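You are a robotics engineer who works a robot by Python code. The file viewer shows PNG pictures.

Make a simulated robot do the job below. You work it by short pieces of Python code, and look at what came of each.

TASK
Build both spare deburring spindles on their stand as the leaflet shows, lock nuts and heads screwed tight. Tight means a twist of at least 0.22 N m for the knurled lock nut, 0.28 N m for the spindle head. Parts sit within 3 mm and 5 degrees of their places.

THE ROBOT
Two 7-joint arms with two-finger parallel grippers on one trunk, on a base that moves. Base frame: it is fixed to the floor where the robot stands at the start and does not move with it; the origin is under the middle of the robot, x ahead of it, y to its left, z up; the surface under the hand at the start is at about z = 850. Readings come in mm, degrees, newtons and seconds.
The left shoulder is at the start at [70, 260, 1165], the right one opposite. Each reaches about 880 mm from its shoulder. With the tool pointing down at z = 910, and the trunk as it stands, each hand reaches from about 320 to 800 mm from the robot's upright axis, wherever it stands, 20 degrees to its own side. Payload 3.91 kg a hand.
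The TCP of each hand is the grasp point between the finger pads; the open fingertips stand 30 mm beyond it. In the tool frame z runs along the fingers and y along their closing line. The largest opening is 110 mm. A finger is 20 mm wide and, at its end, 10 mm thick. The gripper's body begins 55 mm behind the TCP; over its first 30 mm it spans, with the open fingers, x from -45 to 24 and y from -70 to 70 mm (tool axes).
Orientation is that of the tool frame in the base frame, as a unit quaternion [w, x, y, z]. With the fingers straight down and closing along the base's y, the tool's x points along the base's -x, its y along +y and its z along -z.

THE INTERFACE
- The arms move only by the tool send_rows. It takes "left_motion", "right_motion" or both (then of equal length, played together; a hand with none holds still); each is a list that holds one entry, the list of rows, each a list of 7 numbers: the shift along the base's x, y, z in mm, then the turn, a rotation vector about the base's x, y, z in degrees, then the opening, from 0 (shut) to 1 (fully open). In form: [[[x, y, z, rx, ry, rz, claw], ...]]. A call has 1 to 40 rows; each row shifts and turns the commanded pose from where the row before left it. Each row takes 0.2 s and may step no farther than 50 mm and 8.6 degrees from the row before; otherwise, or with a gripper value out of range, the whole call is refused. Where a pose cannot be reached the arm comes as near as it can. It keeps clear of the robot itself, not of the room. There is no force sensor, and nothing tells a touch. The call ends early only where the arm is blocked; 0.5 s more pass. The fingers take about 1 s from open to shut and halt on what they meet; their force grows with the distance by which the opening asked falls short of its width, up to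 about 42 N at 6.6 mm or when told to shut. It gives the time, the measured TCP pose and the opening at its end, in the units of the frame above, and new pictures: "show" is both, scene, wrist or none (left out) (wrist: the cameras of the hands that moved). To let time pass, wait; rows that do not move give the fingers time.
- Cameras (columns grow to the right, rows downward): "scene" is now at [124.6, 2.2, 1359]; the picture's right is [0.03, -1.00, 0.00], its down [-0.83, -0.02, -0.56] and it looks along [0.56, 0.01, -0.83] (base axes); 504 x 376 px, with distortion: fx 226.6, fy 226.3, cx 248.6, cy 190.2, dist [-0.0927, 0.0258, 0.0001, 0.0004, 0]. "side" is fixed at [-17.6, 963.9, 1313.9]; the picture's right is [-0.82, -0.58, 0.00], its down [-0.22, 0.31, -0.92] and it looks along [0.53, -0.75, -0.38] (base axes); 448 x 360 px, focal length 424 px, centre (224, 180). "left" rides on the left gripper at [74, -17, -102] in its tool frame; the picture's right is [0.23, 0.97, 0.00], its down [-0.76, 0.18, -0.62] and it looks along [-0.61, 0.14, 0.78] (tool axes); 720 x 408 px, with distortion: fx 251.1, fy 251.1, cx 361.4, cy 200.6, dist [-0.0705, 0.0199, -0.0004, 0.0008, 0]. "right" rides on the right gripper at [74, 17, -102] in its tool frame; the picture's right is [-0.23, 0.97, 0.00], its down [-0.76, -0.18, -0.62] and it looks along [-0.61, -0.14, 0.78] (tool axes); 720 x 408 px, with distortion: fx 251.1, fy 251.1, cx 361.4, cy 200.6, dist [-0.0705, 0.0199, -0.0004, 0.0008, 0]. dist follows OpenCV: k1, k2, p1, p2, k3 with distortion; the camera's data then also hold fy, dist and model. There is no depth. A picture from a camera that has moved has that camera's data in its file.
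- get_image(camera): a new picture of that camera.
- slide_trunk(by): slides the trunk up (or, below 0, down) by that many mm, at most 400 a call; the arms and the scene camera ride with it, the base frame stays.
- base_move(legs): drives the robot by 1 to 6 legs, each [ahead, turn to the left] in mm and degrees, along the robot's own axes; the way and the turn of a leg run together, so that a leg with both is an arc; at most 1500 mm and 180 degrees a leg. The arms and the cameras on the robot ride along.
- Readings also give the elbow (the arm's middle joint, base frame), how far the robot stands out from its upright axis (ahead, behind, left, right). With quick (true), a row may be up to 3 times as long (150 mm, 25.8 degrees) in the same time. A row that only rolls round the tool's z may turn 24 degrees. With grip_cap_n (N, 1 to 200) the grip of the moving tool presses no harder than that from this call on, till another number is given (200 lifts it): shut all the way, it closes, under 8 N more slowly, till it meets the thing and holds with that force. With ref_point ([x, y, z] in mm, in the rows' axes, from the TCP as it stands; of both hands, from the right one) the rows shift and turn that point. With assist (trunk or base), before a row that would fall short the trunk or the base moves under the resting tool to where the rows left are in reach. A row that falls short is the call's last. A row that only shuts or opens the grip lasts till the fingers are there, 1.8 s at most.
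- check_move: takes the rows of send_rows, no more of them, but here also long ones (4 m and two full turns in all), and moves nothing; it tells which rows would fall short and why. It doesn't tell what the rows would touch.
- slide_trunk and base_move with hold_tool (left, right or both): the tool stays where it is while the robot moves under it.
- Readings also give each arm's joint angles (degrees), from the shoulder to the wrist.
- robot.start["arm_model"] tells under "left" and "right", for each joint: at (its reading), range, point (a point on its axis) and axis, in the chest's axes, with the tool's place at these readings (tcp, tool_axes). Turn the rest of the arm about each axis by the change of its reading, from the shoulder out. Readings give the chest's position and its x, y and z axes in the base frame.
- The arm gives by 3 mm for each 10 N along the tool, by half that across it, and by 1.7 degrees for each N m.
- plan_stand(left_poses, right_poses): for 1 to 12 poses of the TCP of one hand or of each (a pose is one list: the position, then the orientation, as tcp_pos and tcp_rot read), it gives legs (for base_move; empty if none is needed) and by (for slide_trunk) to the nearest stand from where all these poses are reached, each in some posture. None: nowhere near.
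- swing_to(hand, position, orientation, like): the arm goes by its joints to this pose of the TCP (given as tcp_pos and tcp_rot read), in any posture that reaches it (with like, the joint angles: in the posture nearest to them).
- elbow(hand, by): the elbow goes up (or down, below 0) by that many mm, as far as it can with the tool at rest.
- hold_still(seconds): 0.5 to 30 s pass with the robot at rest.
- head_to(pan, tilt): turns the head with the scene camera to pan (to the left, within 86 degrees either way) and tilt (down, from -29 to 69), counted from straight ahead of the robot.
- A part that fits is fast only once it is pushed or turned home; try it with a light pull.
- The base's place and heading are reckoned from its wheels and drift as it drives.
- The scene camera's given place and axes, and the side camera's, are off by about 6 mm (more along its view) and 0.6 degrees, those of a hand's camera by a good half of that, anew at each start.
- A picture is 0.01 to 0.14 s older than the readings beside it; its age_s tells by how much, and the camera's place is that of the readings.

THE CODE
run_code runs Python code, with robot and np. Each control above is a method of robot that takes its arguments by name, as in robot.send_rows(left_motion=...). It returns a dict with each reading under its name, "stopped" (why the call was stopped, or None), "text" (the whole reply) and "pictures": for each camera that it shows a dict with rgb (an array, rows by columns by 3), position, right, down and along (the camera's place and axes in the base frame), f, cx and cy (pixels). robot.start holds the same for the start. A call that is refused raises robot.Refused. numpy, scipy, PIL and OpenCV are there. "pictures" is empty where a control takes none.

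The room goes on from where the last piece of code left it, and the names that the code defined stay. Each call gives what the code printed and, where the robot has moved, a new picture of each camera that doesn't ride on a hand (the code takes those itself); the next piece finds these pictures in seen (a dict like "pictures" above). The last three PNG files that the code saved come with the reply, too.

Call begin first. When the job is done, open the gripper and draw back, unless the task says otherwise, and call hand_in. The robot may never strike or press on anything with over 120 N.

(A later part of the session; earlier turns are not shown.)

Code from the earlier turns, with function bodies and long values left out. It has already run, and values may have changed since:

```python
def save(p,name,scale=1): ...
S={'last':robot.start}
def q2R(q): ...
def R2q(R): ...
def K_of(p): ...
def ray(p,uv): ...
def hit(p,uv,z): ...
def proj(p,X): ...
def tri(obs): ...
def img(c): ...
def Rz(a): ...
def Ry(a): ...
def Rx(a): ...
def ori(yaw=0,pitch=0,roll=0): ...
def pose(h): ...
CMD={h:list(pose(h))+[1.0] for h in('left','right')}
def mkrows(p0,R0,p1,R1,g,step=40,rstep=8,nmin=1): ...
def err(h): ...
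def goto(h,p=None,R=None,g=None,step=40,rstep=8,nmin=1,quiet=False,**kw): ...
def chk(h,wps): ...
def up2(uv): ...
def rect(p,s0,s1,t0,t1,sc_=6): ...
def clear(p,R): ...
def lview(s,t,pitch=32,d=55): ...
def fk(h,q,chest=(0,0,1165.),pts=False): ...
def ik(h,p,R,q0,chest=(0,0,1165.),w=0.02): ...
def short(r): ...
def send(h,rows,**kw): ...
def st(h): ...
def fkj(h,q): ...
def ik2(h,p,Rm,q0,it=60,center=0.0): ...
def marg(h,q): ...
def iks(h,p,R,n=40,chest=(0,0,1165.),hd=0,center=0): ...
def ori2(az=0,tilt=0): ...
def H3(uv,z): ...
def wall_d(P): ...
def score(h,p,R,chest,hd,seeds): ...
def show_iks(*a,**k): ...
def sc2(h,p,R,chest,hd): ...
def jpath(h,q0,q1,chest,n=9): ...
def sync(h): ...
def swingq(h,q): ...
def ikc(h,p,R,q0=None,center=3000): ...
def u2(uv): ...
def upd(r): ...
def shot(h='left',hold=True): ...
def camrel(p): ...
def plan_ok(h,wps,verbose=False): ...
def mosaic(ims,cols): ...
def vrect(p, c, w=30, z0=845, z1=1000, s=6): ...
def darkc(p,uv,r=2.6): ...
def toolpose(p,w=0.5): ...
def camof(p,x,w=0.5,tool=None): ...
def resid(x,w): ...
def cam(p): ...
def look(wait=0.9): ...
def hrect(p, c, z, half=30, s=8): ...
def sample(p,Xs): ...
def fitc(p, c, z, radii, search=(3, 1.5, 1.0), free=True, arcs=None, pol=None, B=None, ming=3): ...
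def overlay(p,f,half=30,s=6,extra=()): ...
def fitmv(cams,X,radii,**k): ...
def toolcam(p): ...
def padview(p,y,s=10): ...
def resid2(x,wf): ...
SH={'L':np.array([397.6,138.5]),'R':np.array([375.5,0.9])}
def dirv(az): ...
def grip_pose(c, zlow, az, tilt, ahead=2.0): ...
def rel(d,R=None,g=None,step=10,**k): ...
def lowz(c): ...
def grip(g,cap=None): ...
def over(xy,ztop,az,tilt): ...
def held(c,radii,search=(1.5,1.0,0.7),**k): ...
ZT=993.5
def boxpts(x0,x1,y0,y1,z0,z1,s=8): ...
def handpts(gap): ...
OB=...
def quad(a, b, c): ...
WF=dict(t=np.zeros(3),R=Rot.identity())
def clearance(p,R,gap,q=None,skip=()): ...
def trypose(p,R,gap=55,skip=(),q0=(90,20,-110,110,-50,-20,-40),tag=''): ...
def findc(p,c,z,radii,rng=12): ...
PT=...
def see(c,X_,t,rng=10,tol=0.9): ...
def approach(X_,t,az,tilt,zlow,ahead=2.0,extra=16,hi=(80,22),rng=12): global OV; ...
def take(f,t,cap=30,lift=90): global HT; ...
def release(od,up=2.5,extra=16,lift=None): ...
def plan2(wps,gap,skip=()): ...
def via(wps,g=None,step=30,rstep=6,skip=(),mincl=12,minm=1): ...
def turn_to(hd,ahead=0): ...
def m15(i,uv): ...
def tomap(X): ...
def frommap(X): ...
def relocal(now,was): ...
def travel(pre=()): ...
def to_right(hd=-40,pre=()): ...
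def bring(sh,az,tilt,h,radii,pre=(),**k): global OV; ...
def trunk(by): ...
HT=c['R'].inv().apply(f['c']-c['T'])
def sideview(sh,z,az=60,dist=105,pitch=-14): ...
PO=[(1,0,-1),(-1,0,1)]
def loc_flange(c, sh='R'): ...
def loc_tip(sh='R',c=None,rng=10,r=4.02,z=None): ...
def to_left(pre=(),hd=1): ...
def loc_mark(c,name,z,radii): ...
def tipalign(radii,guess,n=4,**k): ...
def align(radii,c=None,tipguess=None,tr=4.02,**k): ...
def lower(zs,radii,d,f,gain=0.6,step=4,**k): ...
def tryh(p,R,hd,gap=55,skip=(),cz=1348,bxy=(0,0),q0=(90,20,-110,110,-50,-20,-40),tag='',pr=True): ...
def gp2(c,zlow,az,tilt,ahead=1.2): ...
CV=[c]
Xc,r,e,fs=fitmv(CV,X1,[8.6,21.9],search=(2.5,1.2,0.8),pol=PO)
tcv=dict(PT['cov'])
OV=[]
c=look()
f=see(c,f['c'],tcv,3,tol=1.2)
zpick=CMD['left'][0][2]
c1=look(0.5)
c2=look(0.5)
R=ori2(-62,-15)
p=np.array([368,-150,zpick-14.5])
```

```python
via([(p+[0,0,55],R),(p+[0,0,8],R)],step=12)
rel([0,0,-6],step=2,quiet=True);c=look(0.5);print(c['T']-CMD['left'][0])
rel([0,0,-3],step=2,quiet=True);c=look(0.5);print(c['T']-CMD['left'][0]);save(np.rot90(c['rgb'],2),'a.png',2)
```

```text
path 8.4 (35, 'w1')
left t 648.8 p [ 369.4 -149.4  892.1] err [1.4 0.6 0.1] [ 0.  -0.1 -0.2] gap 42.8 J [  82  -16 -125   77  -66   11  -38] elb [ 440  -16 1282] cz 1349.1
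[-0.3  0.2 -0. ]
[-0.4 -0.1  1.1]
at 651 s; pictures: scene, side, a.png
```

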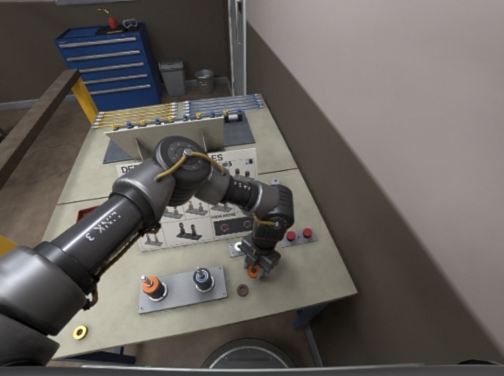

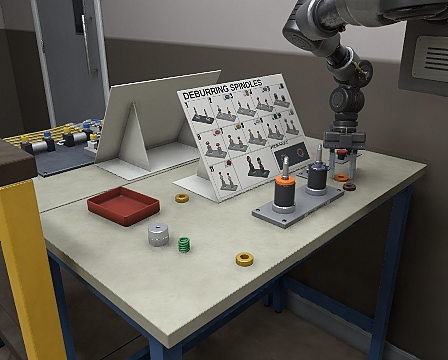

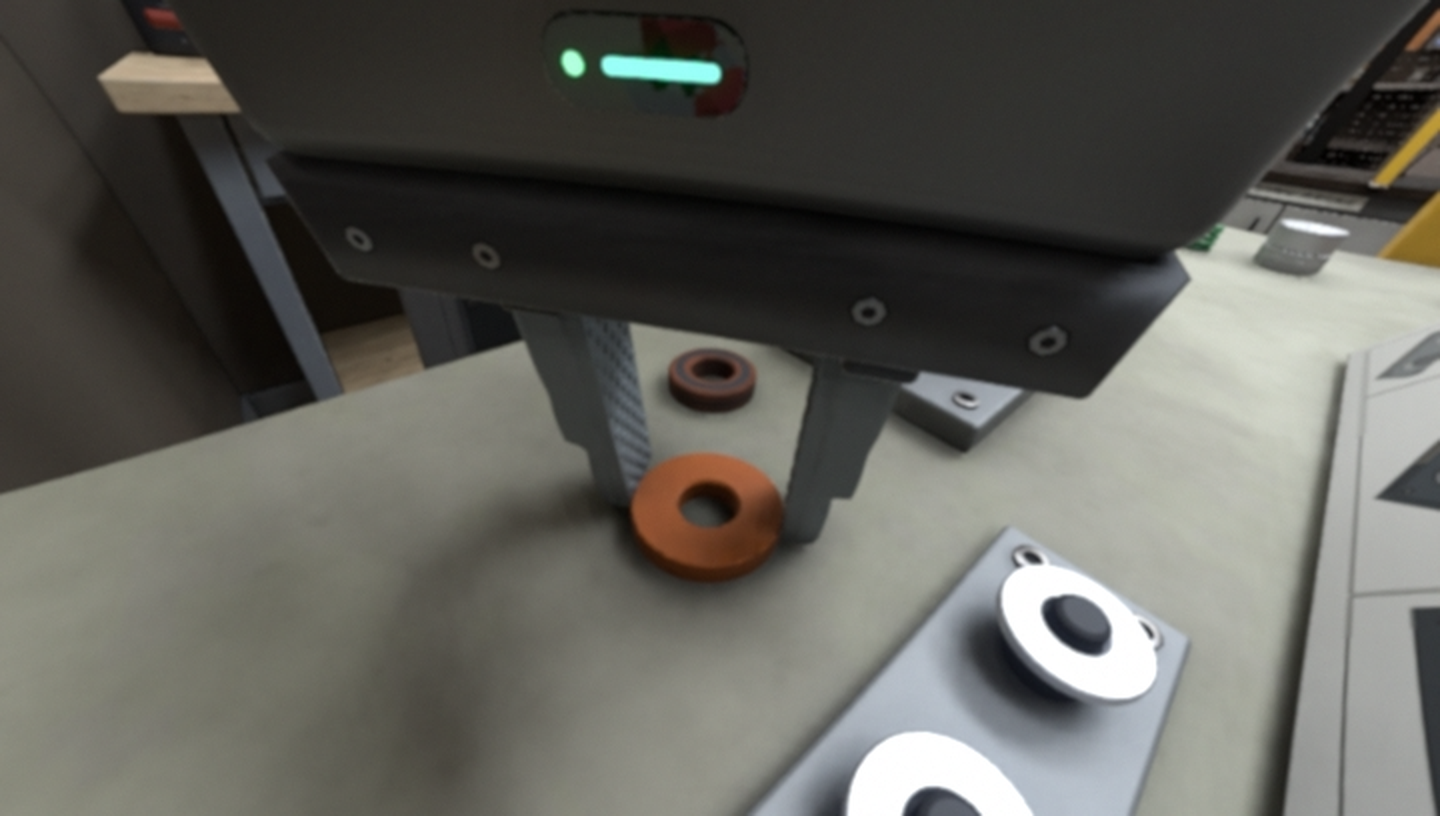

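```python
WV5=c
grip(58/110);rel([0,0,25],step=8,quiet=True);rel([0,0,70],step=25,quiet=True)
Xs=np.array([368.5,-151.])
for az in(-100,-80,-60):
    p,R=grip_pose(Xs,850.7,az,30,1.2);trypose(p,R,58,tag=az)
p,R=grip_pose(Xs,850.7,-62,30,1.2)
via([(p+[0,0,90],R)])
f,c=approach(Xs,PT['cov'],-62,30,850.7,ahead=1.2,extra=14,hi=(70,22))
save(c,'a.png',2);save(np.hstack(OV[-4:]),'b.png')
```

```text
gap 57.9
-100 [ 370. -144.  882.] marg 40 [  63   18 -105  104  -39  -28 -103] [(6, 'shR'), (21, 'rust'), (22, 'w1')]
-80 [ 367. -144.  882.] marg 36 [  60   17 -104  108  -40  -44  -84] [(9, 'shR'), (25, 'w1'), (30, 'w2')]
-60 [ 365. -144.  882.] marg 34 [  60   12 -105  109  -50  -57  -55] [(12, 'shR'), (16, 'spR'), (30, 'w1')]
path 15.5 (45, 'shR')
left t 657.0 p [ 364.  -144.7  970.2] err [-1.  -0.4 -1.5] [-0.1 -0.1 -0.1] gap 57.9 J [  85    2 -119  121  -56  -47  -22] elb [ 504   78 1303] cz 1349.1
  seen [ 367.4 -148.1  856.8] score 0.78 d [16.9 43.7] n 144 T-cmd [-1.   0.2 -1.4]
  seen [ 367.8 -149.3  856.8] score 0.81 d [16.7 43.9] n 144 T-cmd [-0.  -0.7 -1.1]
  seen [ 368.  -148.   856.8] score 0.81 d [16.8 43.8] n 144 T-cmd [-0.2  0.6 -1.5]
  to go [0.3 0.  0.3]
at 663 s; pictures: scene, side, a.png, b.png
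```

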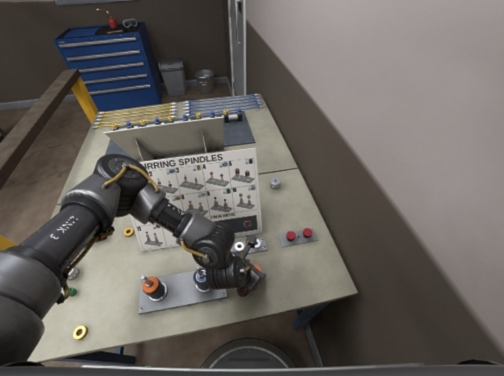

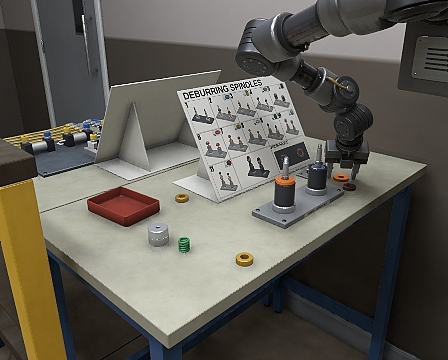

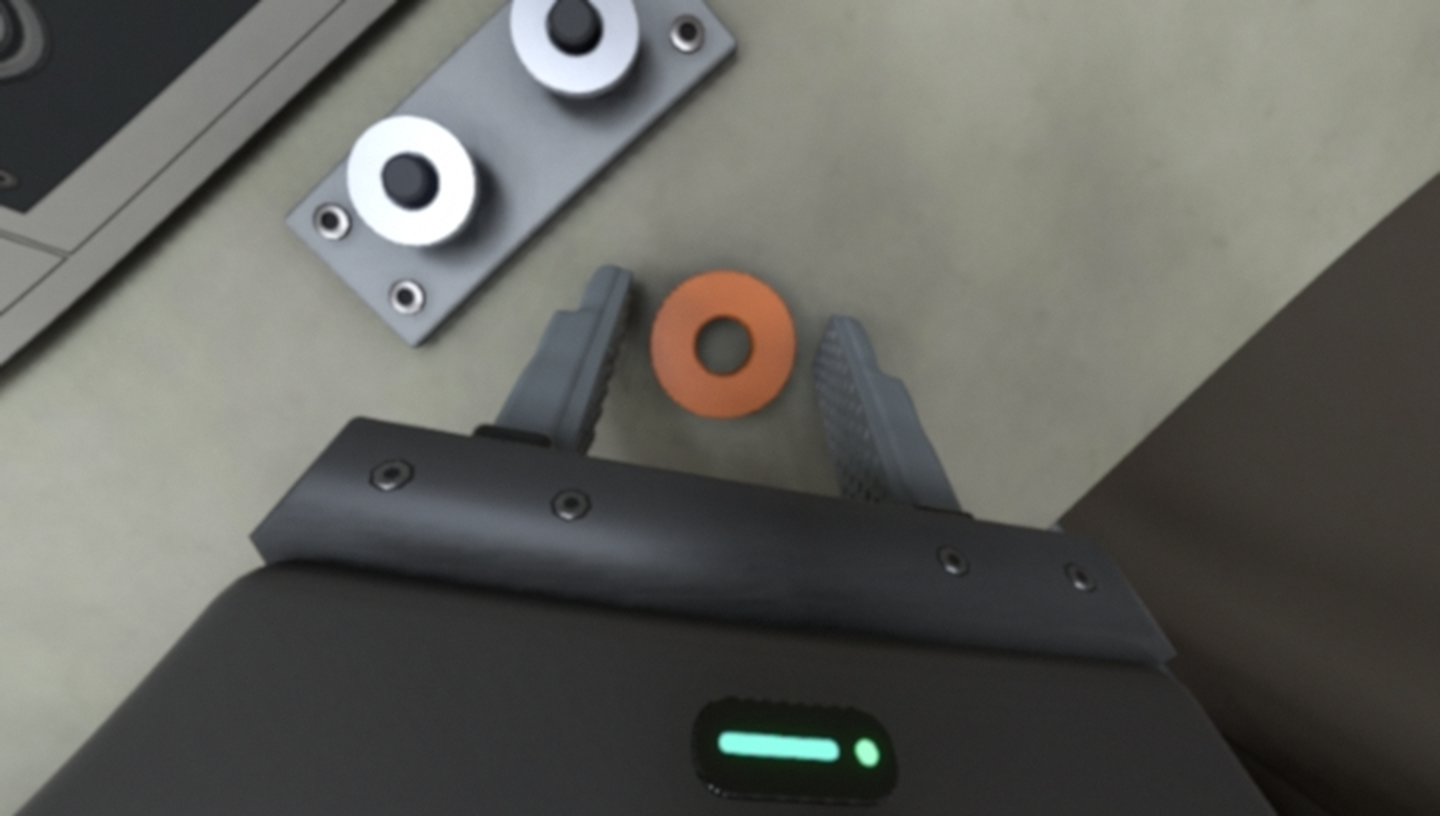

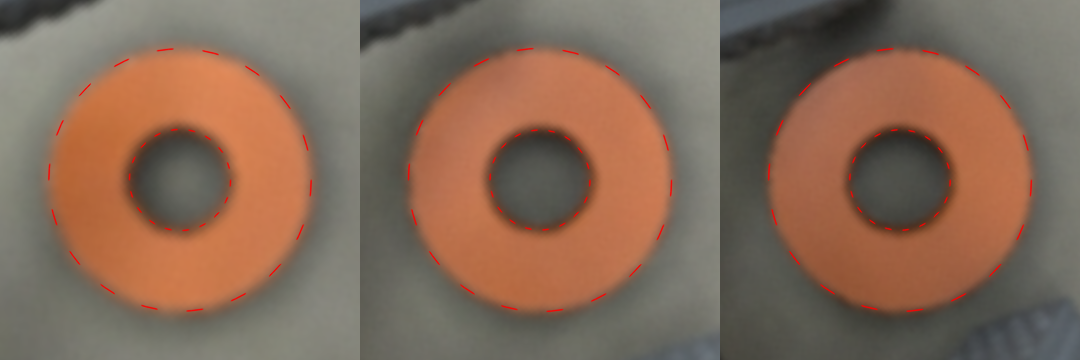

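```python
PT['cov']['r']=[8.5,21.9]
f,c=take(f,PT['cov'],lift=160)
c=to_left()
OV=[];ft=loc_tip('R',c,rng=8)
d,f,c=bring('R',-65,30,7,[8.5,21.9],pol=PO)
```

```text
gap 48.3
gap 42.6
in tool [-5.6 -0.7 24.8] [16.8 43.8] 140
in tool [-5.6 -0.8 24.8] [17.  43.6] 130 42.6
path 10.6 (101, 'shR')
left t 670.2 p [ 423.9  -60.1 1113.9] err [-0.3  1.4 -1.1] [-0.2 -0.2 -0.5] gap 42.6 J [  99   33 -105  132  -49  -12  -71] elb [ 528  280 1394] cz 1351.4
base [  1.6   3.3 -19.5] -> [-3.1 -0.   0.2] None [] [472.0, 284.0, 512.0, 324.0]
left t 673.2 p [ 419.6   87.3 1115. ] err [3.  5.8 0. ] [-0.  -0.1 -0. ] gap 42.6 J [  99   33 -105  132  -49  -12  -71] elb [ 396  443 1397] cz 1350.3
rust [324.6 -91.7 859.5] 0.46 41
Traceback (most recent call last):
  File "code104", line 4, in <module>
    c=to_left()
  File "code96", line 14, in to_left
    c=look();loc_mark(c,'rust',859.5,[9,17]);return c
             ~~~~~~~~^^^^^^^^^^^^^^^^^^^^^^^
  File "code96", line 17, in loc_mark
    if s_<0.35 or f['n']<30*len(radii): save(c,'a.png',2);raise RuntimeError('no mark')
                                                          ^^^^^^^^^^^^^^^^^^^^^^^^^^^^^
RuntimeError: no mark
at 674 s; pictures: scene, side, b.png, a.png
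```

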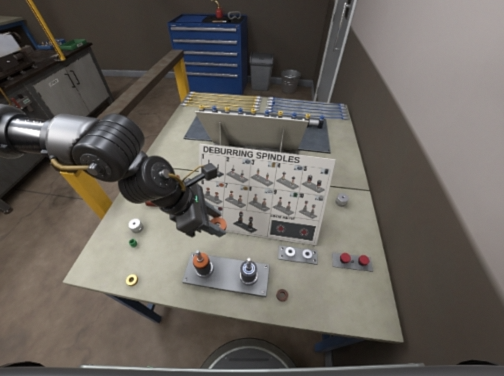

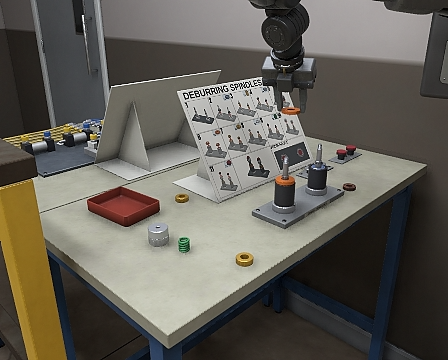

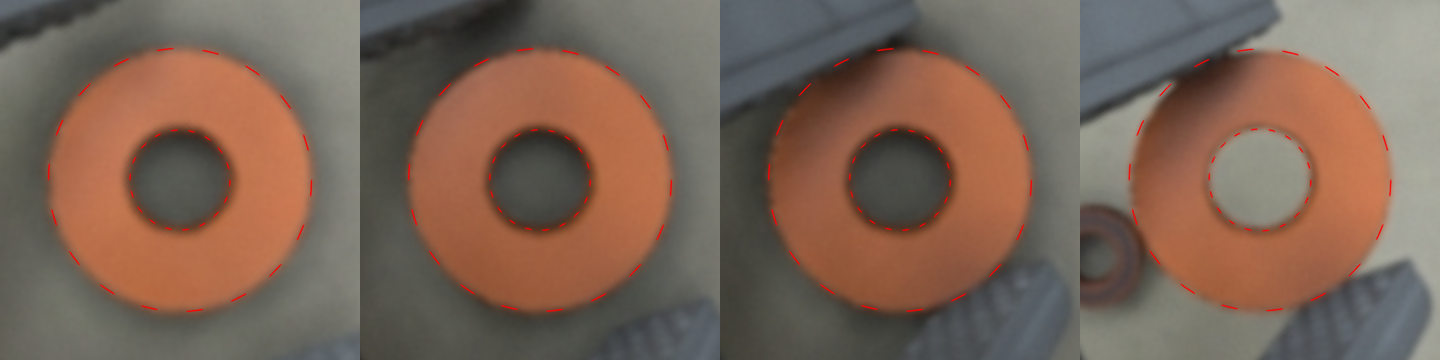

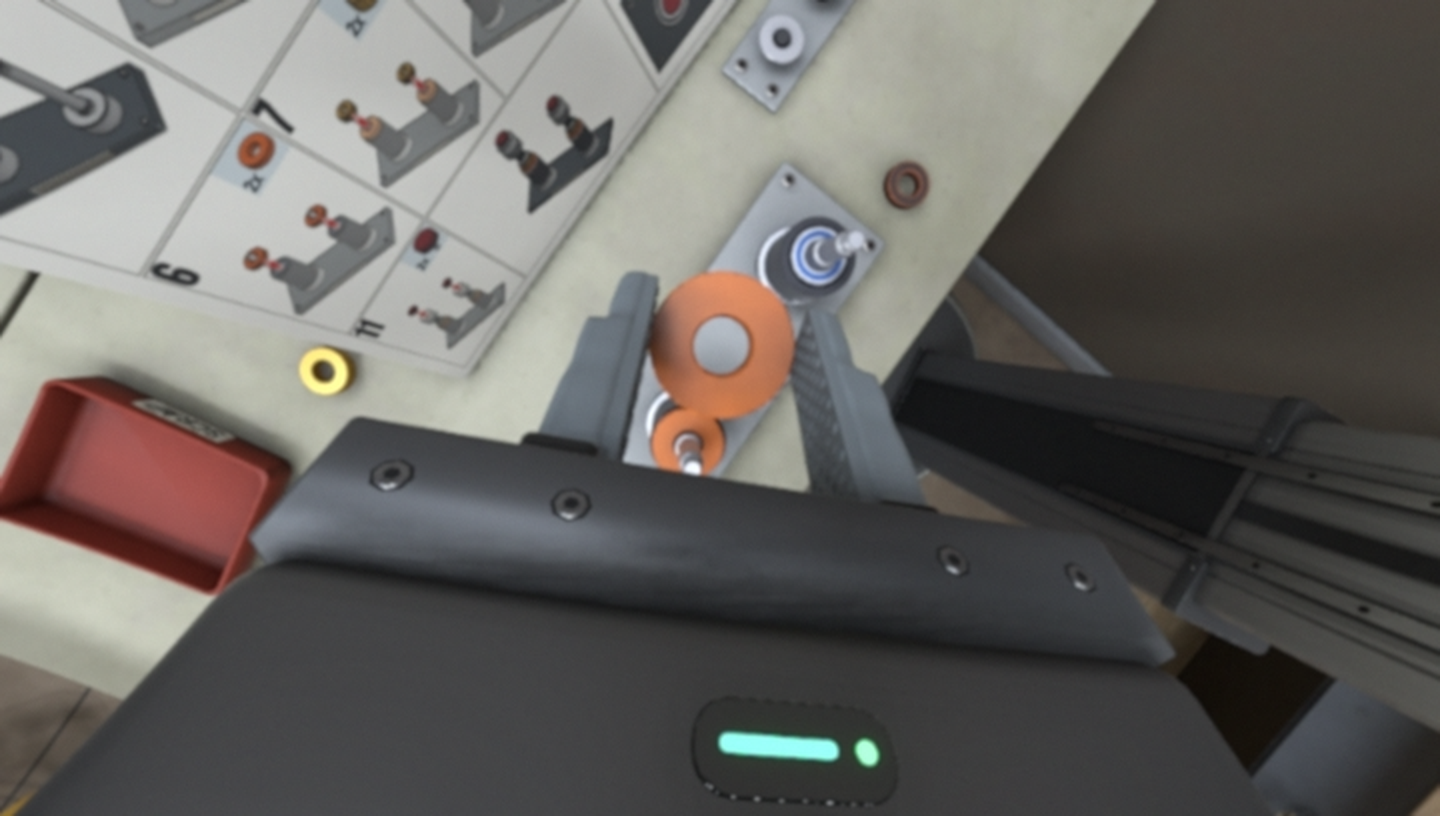

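```python
def to_left(pre=(),hd=1):
    travel(pre);turn_to(hd);CMD['left'][0]=pose('left')[0];WF['R']=Rz(-0.4);WF['t']=np.zeros(3)
print(frommap(SH['R']),hit(c,(851/2,242/2),ZT)) if 0 else None
d,f,c=bring('R',-65,30,7,[8.5,21.9],pol=PO)
```

```text
path 10.3 (32, 'shR')
left t 675.9 p [ 372.2    8.9 1052.8] err [ 0.6 -1.1 -2. ] [-0.  -0.3 -0.1] gap 42.6 J [  92   13 -109  133  -54  -34  -46] elb [ 442  321 1356] cz 1350.3
part [ 376.3    3.1 1005.8] 122 intool [-5.6 -1.  24.8] tip [375.6   2.1] 59 d [-0.78, -1.06] T-cmd [ 0.6 -0.5 -0.7] gap 42.6
part [ 376.4    3.3 1005.8] 116 intool [-5.6 -1.  24.8] tip [375.5   2.2] 60 d [-0.91, -1.1] T-cmd [ 1.2  0.5 -0.7] gap 42.6
part [ 374.7    2.2 1005.5] 121 intool [-5.7 -0.8 24.8] tip [375.5   2.5] 58 d [0.85, 0.24] T-cmd [ 0.5  0.4 -1.1] gap 42.6
part [ 376.2    2.6 1006.3] 113 intool [-5.7 -0.9 24.8] tip [375.5   2.7] 50 d [-0.67, 0.06] T-cmd [ 1.1  0.5 -0.2] gap 42.6
at 682 s; pictures: scene, side, b.png
```

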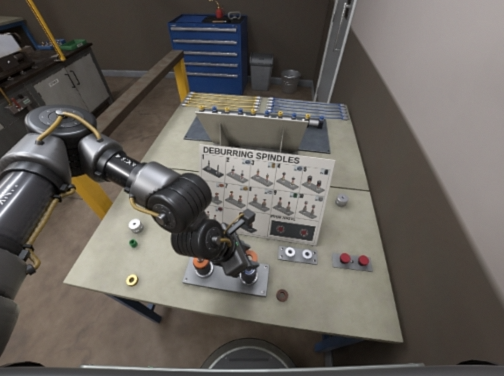

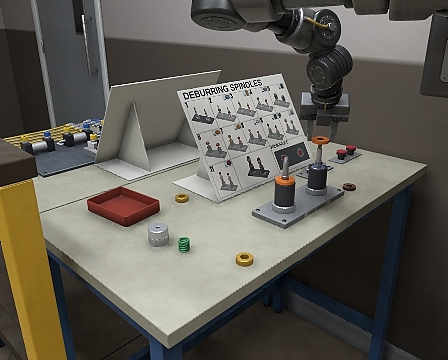

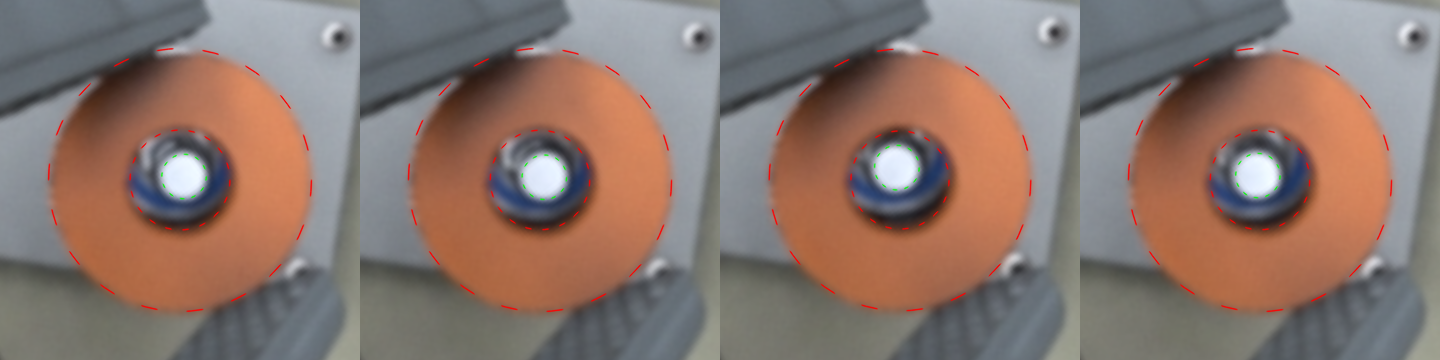

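```python
OV=[];d,f,c=lower([982,960,952,947,942.5,939.5,936.5],[8.5,21.9],d,f,gain=0.6,step=4,pol=PO)
save(np.hstack(OV[-4:]),'b.png')
```

```text
part [374.3   1.9 981.4] 122 intool [-5.7 -0.7 24.8] tip [374.9   2.8] 72 d [0.55, 0.83] T-cmd [-0.1 -0.1 -0.8] gap 42.6
part [375.7   2.5 960. ] 116 intool [-5.7 -0.7 24.8] tip [375.5   2.9] 72 d [-0.25, 0.35] T-cmd [ 1.   0.  -0.8] gap 42.6
part [375.7   2.7 952.3] 114 intool [-5.7 -0.7 24.8] tip [375.6   2.9] 72 d [-0.11, 0.21] T-cmd [ 1.1 -0.1 -0.5] gap 42.6
part [375.2   3.6 948.1] 102 intool [-5.6 -0.7 24.8] tip [374.8   3.1] 72 d [-0.47, -0.47] T-cmd [0.7 0.8 0.6] gap 42.6
part [375.9   3.4 940.6] 92 intool [-5.7 -0.8 24.8] tip [375.9   3.1] 72 d [-0.08, -0.32] T-cmd [ 1.6  0.8 -1.3] gap 42.6
part [375.3   3.  941.1] 95 intool [-5.7 -0.8 24.8] tip [375.1   2.9] 72 d [-0.15, -0.09] T-cmd [0.8 0.5 0.3] gap 42.6
part [375.8   2.9 941.5] 98 intool [-5.7 -0.8 24.8] tip [375.5   2.8] 72 d [-0.26, -0.1] T-cmd [1.5 0.6 5.2] gap 42.8
!! lag or slip
at 695 s; pictures: scene, side, b.png
```

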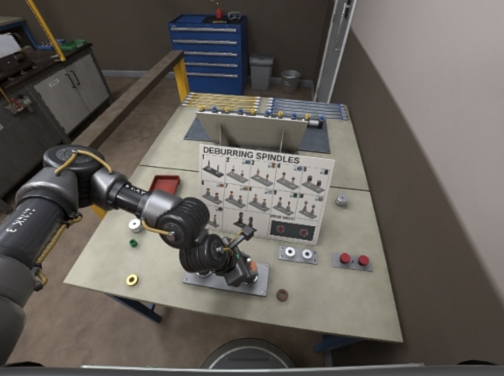

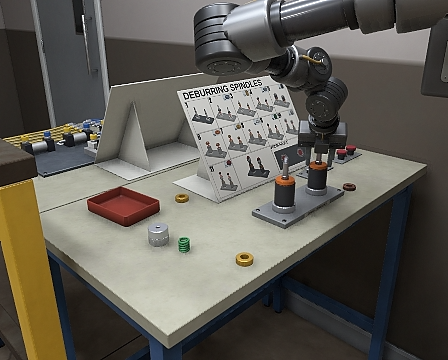

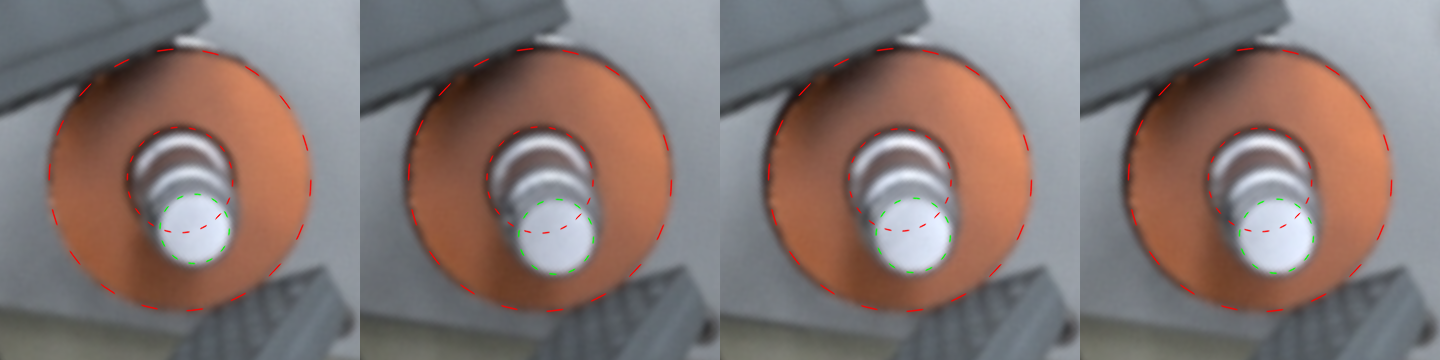

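```python
relocal(f['tip'],SH['R'])
release(44,up=4);OB['spR'][2:]=24,942
Xs=frommap(OB['nutA'])
p,R=grip_pose(Xs,851.2,-30,30,2);trypose(p,R,50,['nutA'])
via([((420,200,1070),ori2(-70,30)),((390,350,1030),ori2(-45,30)),(p+[0,0,90],R)],g=50/110)
f,c=approach(Xs,PT['nut'],-30,30,851.2,ahead=2,extra=16,hi=(70,22))
save(c,'a.png',2);save(np.hstack(OV[-4:]),'b.png')
```

```text
frame -0.29 deg [-0. -0.  0.]
gap 59.6
left t 698.7 p [ 371.2   10.  1053.4] err [ 1.   1.1 -1.6] [-0.2 -0.4 -0.1] gap 59.6 J [  92   13 -109  134  -54  -34  -46] elb [ 443  322 1355] cz 1348.2
 [353. 373. 882.] marg 23 [  44   75  -99  121   -9  -30 -108] [(57, 'table'), (84, 'sprA'), (139, 'headA')]
path 7.8 (37, 'shR')
left t 702.4 p [353.  373.2 971.6] err [ 0.2  0.4 -0.6] [ 0.  -0.  -0.1] gap 50.3 J [  72   82 -115  133  -23  -31  -96] elb [ 138  629 1313] cz 1350.6
  seen [358.8 369.1 861.5] score 0.88 d [16.8 32.9] n 144 T-cmd [ 0.4 -0.  -1.3]
  seen [359.2 369.2 861.5] score 0.90 d [17.  33.1] n 144 T-cmd [ 0.3  0.8 -1.6]
  seen [358.8 368.2 861.5] score 0.90 d [17.2 33.3] n 144 T-cmd [ 0.4  0.  -0.6]
  to go [-0.6 -0.2 -1. ]
  seen [358.8 369.6 861.5] score 0.89 d [17.  33.1] n 144 T-cmd [ 1.   0.8 -2. ]
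  to go [-0.6  0.7  1. ]
at 709 s; pictures: scene, side, a.png, b.png
```

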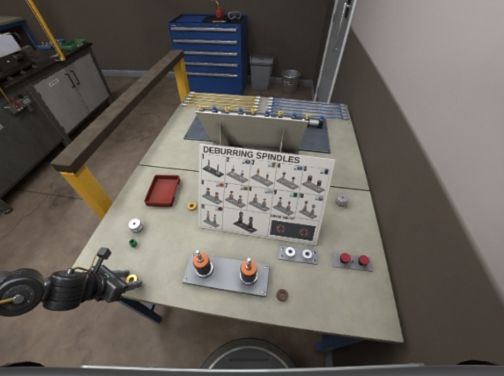

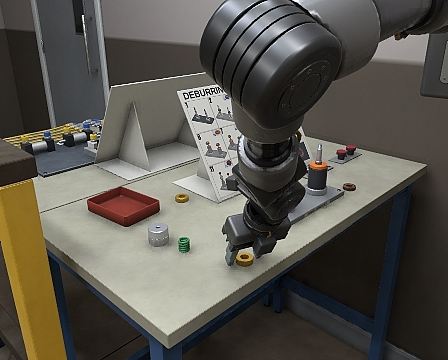

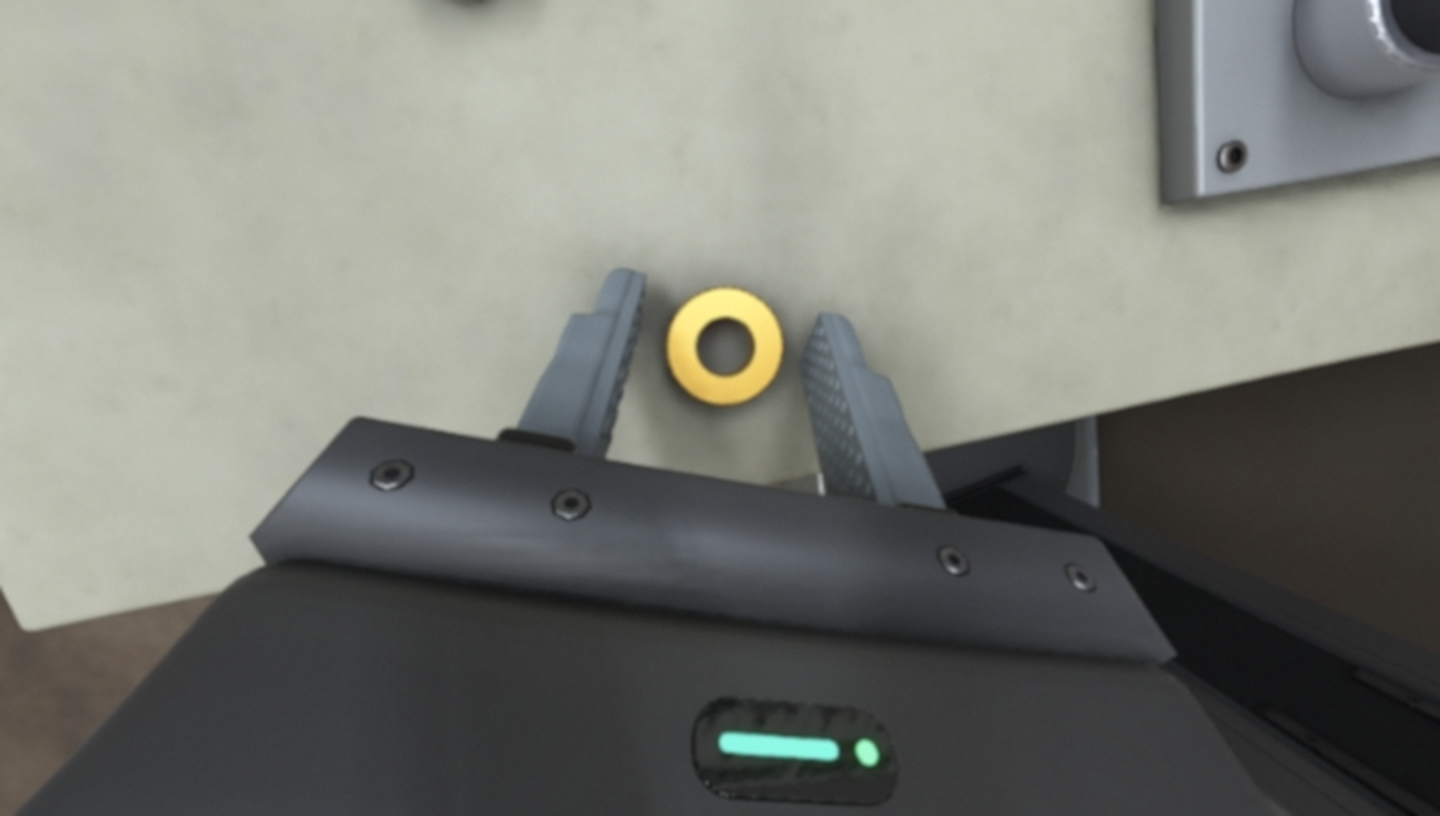

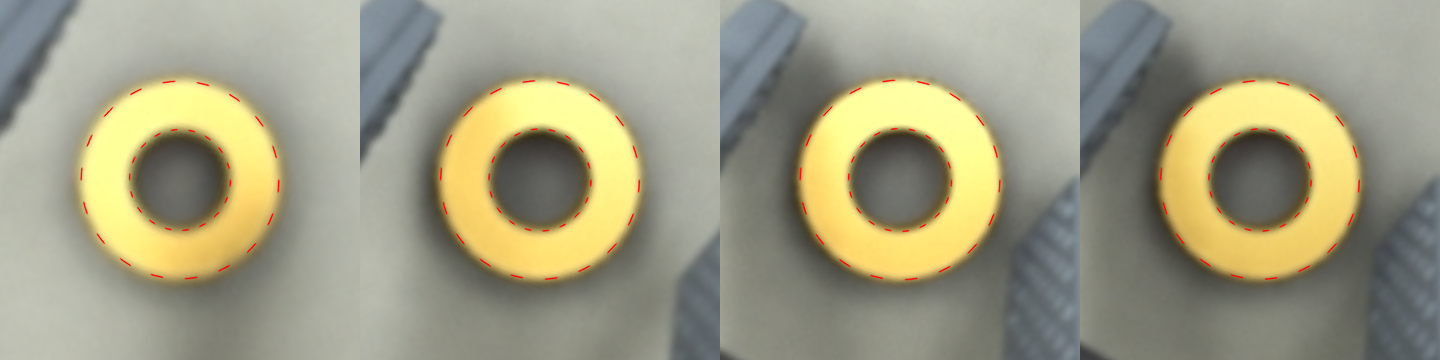

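```python
f,c=take(f,PT['nut'],lift=70);del OB['nutA']
d,f,c=bring('L',-80,30,12,[8.5,16.6],pre=[((410,320,1020),ori2(-55,30)),((420,240,1065),ori2(-75,30))],pol=PO)
```

```text
gap 38.3
gap 32.6
in tool [-2.9 -0.6 21. ] [17.1 33.2] 139
in tool [-2.8 -0.6 21.1] [17.5 32.6] 143 32.6
path 11.2 (31, 'shL')
left t 718.4 p [ 395.6  148.4 1053.1] err [ 0.6  0.  -2.1] [-0.  -0.3 -0. ] gap 32.6 J [  91   44 -109  133  -45  -14  -90] elb [ 358  505 1348] cz 1351.1
part [ 397.7  140.4 1010.6] 106 intool [-2.8 -0.6 21.1] tip [396.2 140.7] 72 d [-1.41, 0.37] T-cmd [ 0.6 -0.  -0.9] gap 32.6
part [ 397.1  140.9 1009.5] 108 intool [-2.8 -0.5 21.1] tip [396.5 141. ] 70 d [-0.56, 0.12] T-cmd [ 1.2  0.2 -2. ] gap 32.6
at 722 s; pictures: scene, side, b.png
```

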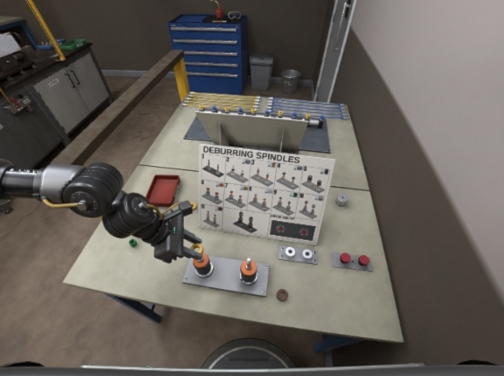

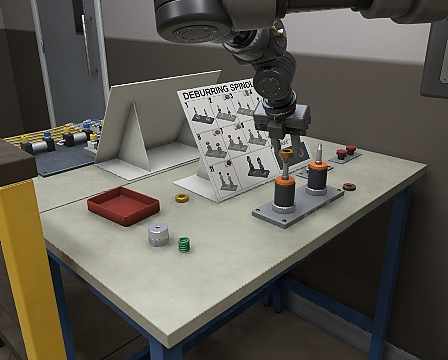

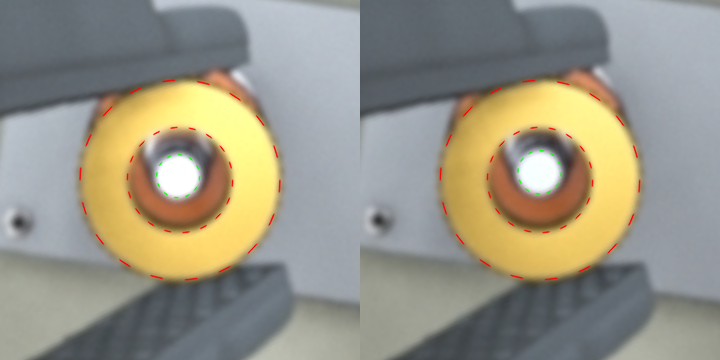

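```python
PN=[(1,1,-1),(-1,-1,1)]
def lower_abs(zs,radii,d,f,gain=0.6,step=3,lag=1.8,**k):
    # fixed commanded steps, so that a stop shows as growing lag
    g0=S['last']['left_finger_gap'];off=f['c'][2]-CMD['left'][0][2]
    for z in zs:
        rel([*(gain*np.clip(d,-1.5,1.5)),z-off-CMD['left'][0][2]],step=step,quiet=True)
        d,f,c=align(radii,**k);ht=c['R'].inv().apply(f['c']-c['T'])
        if not f['tipok'] or f['n']<30*len(radii) or abs(c['gap']-g0)>0.8: print('!! poor fit or gap change');break
        if f['c'][2]-z>lag or np.linalg.norm(ht-HT)>1.2: print('!! lag or slip, asked',z);break
    return d,f,c
OV=[];d,f,c=lower([988,968],[8.6,16.5],d,f,pol=PN)
d,f,c=lower_abs([964,961,959,957,955,953],[8.6,16.5],d,f,pol=PN)
save(np.hstack(OV[-4:]),'b.png')
```

```text
part [396.9 140.6 988.4] 140 intool [-2.8 -0.6 21.1] tip [396.4 140.7] 61 d [-0.51, 0.17] T-cmd [ 1.3 -0.3 -1.5] gap 32.6
part [396.1 141.2 966.5] 126 intool [-2.8 -0.5 21.1] tip [396.6 141.5] 72 d [0.53, 0.29] T-cmd [ 0.9  0.3 -3. ] gap 32.6
part [395.9 140.6 965.3] 124 intool [-2.8 -0.5 21.1] tip [396.2 140.7] 72 d [0.23, 0.15] T-cmd [ 0.4 -0.6 -1.7] gap 32.6
part [396.5 141.5 961.3] 121 intool [-2.8 -0.6 21.1] tip [396.4 141.3] 72 d [-0.08, -0.15] T-cmd [ 0.8  0.2 -2.7] gap 32.6
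part [396.1 141.5 960. ] 117 intool [-2.9 -0.6 21.1] tip [396.  141.4] 72 d [-0.09, -0.14] T-cmd [ 0.5  0.3 -2. ] gap 32.6
part [396.8 140.8 958.7] 117 intool [-2.9 -0.6 21. ] tip [396.6 140.8] 72 d [-0.19, -0.02] T-cmd [ 1.2 -0.4 -1.3] gap 32.6
part [396.5 140.5 958.8] 117 intool [-2.9 -0.6 21.1] tip [396.3 140.6] 72 d [-0.22, 0.06] T-cmd [ 1.1 -0.6  0.7] gap 32.7
!! lag or slip, asked 955
at 734 s; pictures: scene, side, b.png
```

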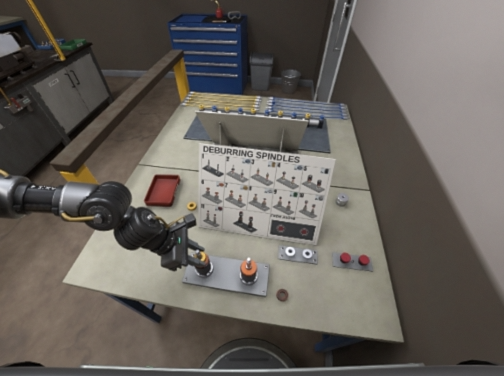

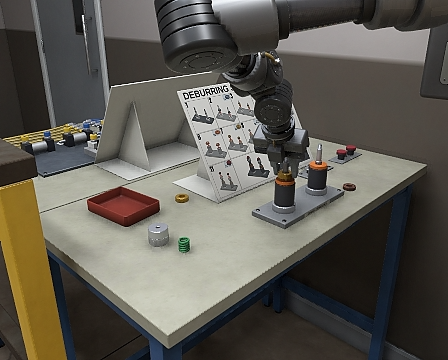

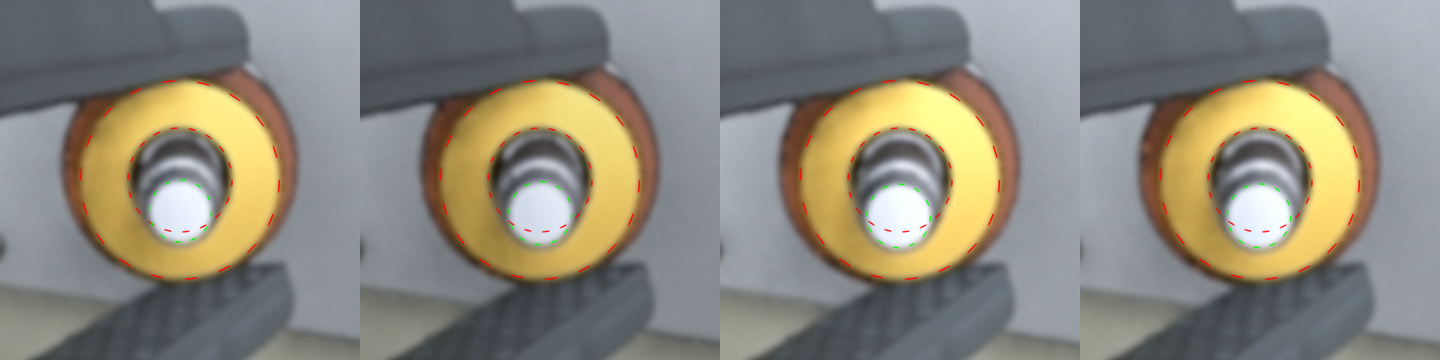

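```python
relocal(f['tip'],SH['L'])
release(34,up=2.5);OB['spL'][2:]=24,942
xy=frommap(SH['L'])
via([(np.r_[xy,1045],ori2(-60,0))],g=50/110,mincl=5)
goto('left',np.r_[xy,1015],step=10,quiet=True)
def roll(deg,dz=0,step=10,g=None,**kw):
    n=int(np.ceil(abs(deg)/step));g=CMD['left'][2] if g is None else g
    return send('left',[[0,0,dz/n,0,0,deg/n,g]]*n,**kw)
def azof(R): v=R.apply([1,0,0]);return np.degrees(np.arctan2(v[1],v[0]))
AX=[];OV=[]
def tipobs(c,z=None,r=4.02):
    z=ZT if z is None else z
    X1,s_=findc(c,c['T'][:2],z,[r],5);ft=max([fitc(c,X1,z,[r],search=(1,0.6),free=False,pol=pl) for pl in(None,[-1])],key=lambda x:x['n']);OV.append(overlay(c,ft,half=15,s=12))
    print('az %.1f'%azof(c['R']),'tip-T',np.round(ft['c']-c['T'],2).tolist(),'in tool',np.round(c['R'].inv().apply(ft['c']-c['T']),2).tolist(),'%.2f'%s_,ft['n'],'T-cmd',c['T']-CMD['left'][0],'J',np.round(c['J']).astype(int));return ft
for a in(0,-90,90,90,90):
    if a: roll(a,step=15)
    c=look();ft=tipobs(c);AX.append((c,ft))
save(np.hstack(OV[-4:]),'b.png');save(np.rot90(c['rgb'],2),'a.png',2)
```

```text
frame -0.32 deg [0.5 0.2 0. ]
gap 50.4
left t 737.4 p [ 392.3  147.7 1053.2] err [-1.1 -1.2 -1.8] [ 0.1 -0.2  0. ] gap 50.4 J [  92   44 -110  133  -44  -14  -90] elb [ 360  507 1350] cz 1350.2
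path 12.0 (27, 'shL')
left t 739.1 p [ 396.5  139.9 1042.4] err [ 0.2 -0.7 -2.6] [ 0.1 -0.3  0.3] gap 50.4 J [ 101   18 -115  126  -66   -5  -45] elb [ 432  350 1408] cz 1350.0
az -59.9 tip-T [-0.99, 1.59, -19.67] in tool [-1.94, 0.18, 19.66] 0.64 42 T-cmd [ 1.3 -1.1 -1.8] J [  97   17 -117  124  -66   -8  -47]
az -149.8 tip-T [-0.84, 0.64, -18.73] in tool [0.36, 1.12, 18.72] 0.84 72 T-cmd [ 1.5 -0.7 -2.8] J [  99   16 -120  124  -62   -8 -137]
az -60.1 tip-T [0.09, 0.46, -19.05] in tool [-0.41, -0.22, 19.05] 0.61 34 T-cmd [-0.  -0.3 -2.4] J [  97   17 -117  124  -65   -8  -47]
az 30.0 tip-T [4.7, 4.54, -20.07] in tool [6.32, -1.5, 20.08] 0.61 45 T-cmd [ 0.9 -0.3 -1.4] J [  95   18 -114  124  -68   -8   43]
az 120.0 tip-T [-0.94, -0.41, -18.98] in tool [0.1, -1.01, 18.98] 0.74 68 T-cmd [-0.1  0.9 -2.5] J [  95   18 -114  123  -68   -8  132]
at 751 s; pictures: scene, side, b.png, a.png
```

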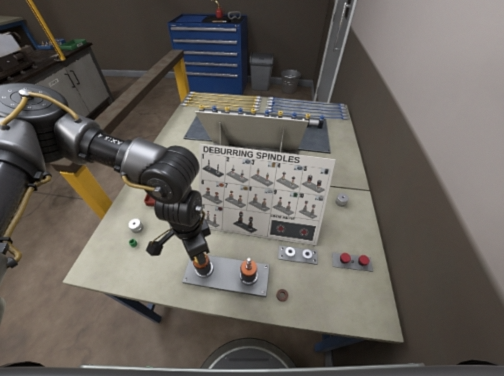

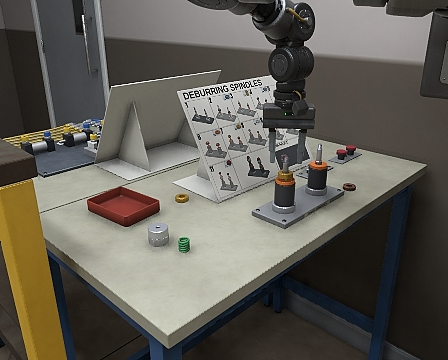

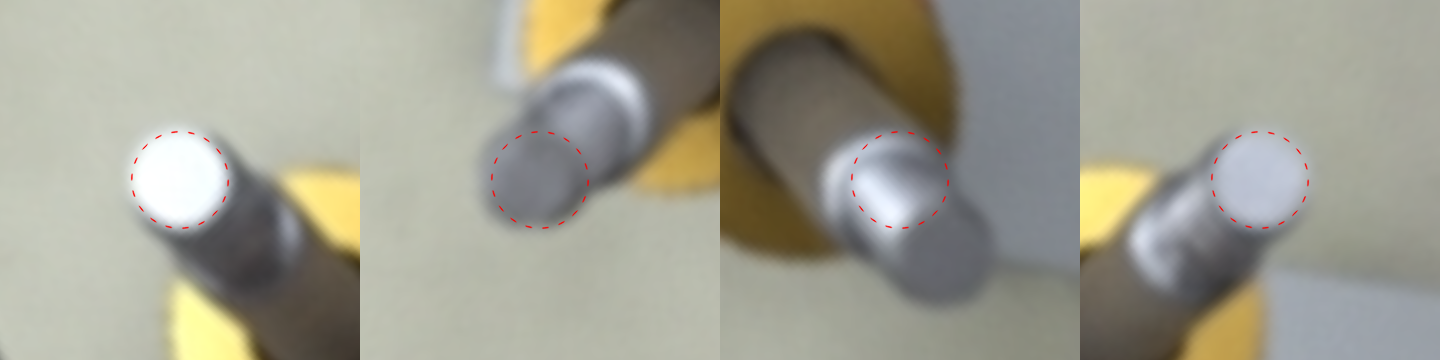

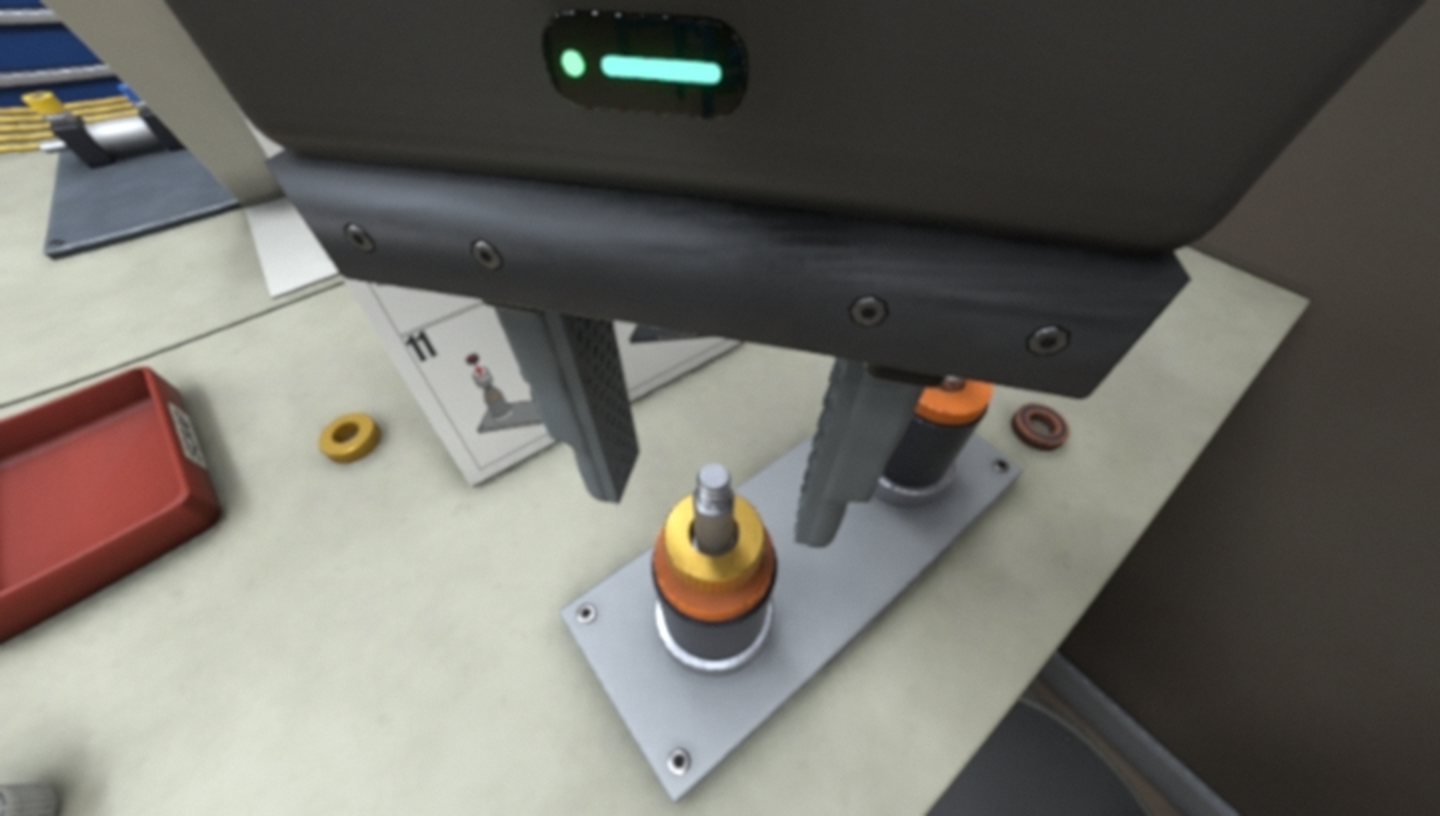

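```python
rel([-1.0,0.8,0],quiet=True)
roll(15,step=15)
c=look();rel([0,0,978.7-c['T'][2]],step=6,quiet=True)
c=look();OV=[]
def nutfit(c,z):
    X1,s_=findc(c,c['T'][:2],z,[8.6,16.5],4);f=fitc(c,X1,z,[8.6,16.5],search=(1.2,0.8),free=False);OV.append(overlay(c,f));return f
f=nutfit(c,959.2);print(c['T'],c['T']-CMD['left'][0],'nut in tool',c['R'].inv().apply(f['c']-c['T']),f['n'])
def state(tag='',wait=0.6):
    c=look(wait);lag=(azof(c['R'])-azof(CMD['left'][1])+180)%360-180
    e=(c['R']*CMD['left'][1].inv()).as_rotvec(degrees=True)
    print(tag,'az %.0f J7 %.0f lag %.2f'%(azof(c['R']),c['J'][6],lag),'tilt',np.round(e[:2],2).tolist(),'T',c['T'],'T-cmd',c['T']-CMD['left'][0],'gap',c['gap']);c['lag']=lag;return c
c=state('open')
grip(38/110);grip(0,20);c=state('shut');save(np.rot90(c['rgb'],2)[150:350,200:520],'a.png',3)
save(OV[-1],'b.png')
```

```text
[395.8 141.7 978.6] [ 0.5  0.4 -2. ] nut in tool [ 0.7 -0.9 19.4] 94
open az 135 J7 145 lag -0.01 tilt [-0.02, 0.0] T [395.8 141.7 978.6] T-cmd [ 0.5  0.4 -2. ] gap 50.4
gap 37.5
gap 33.1
shut az 135 J7 144 lag -0.15 tilt [-0.1, 0.06] T [395.9 141.7 978.4] T-cmd [ 0.6  0.4 -2.2] gap 33.1
at 759 s; pictures: scene, side, a.png, b.png
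```

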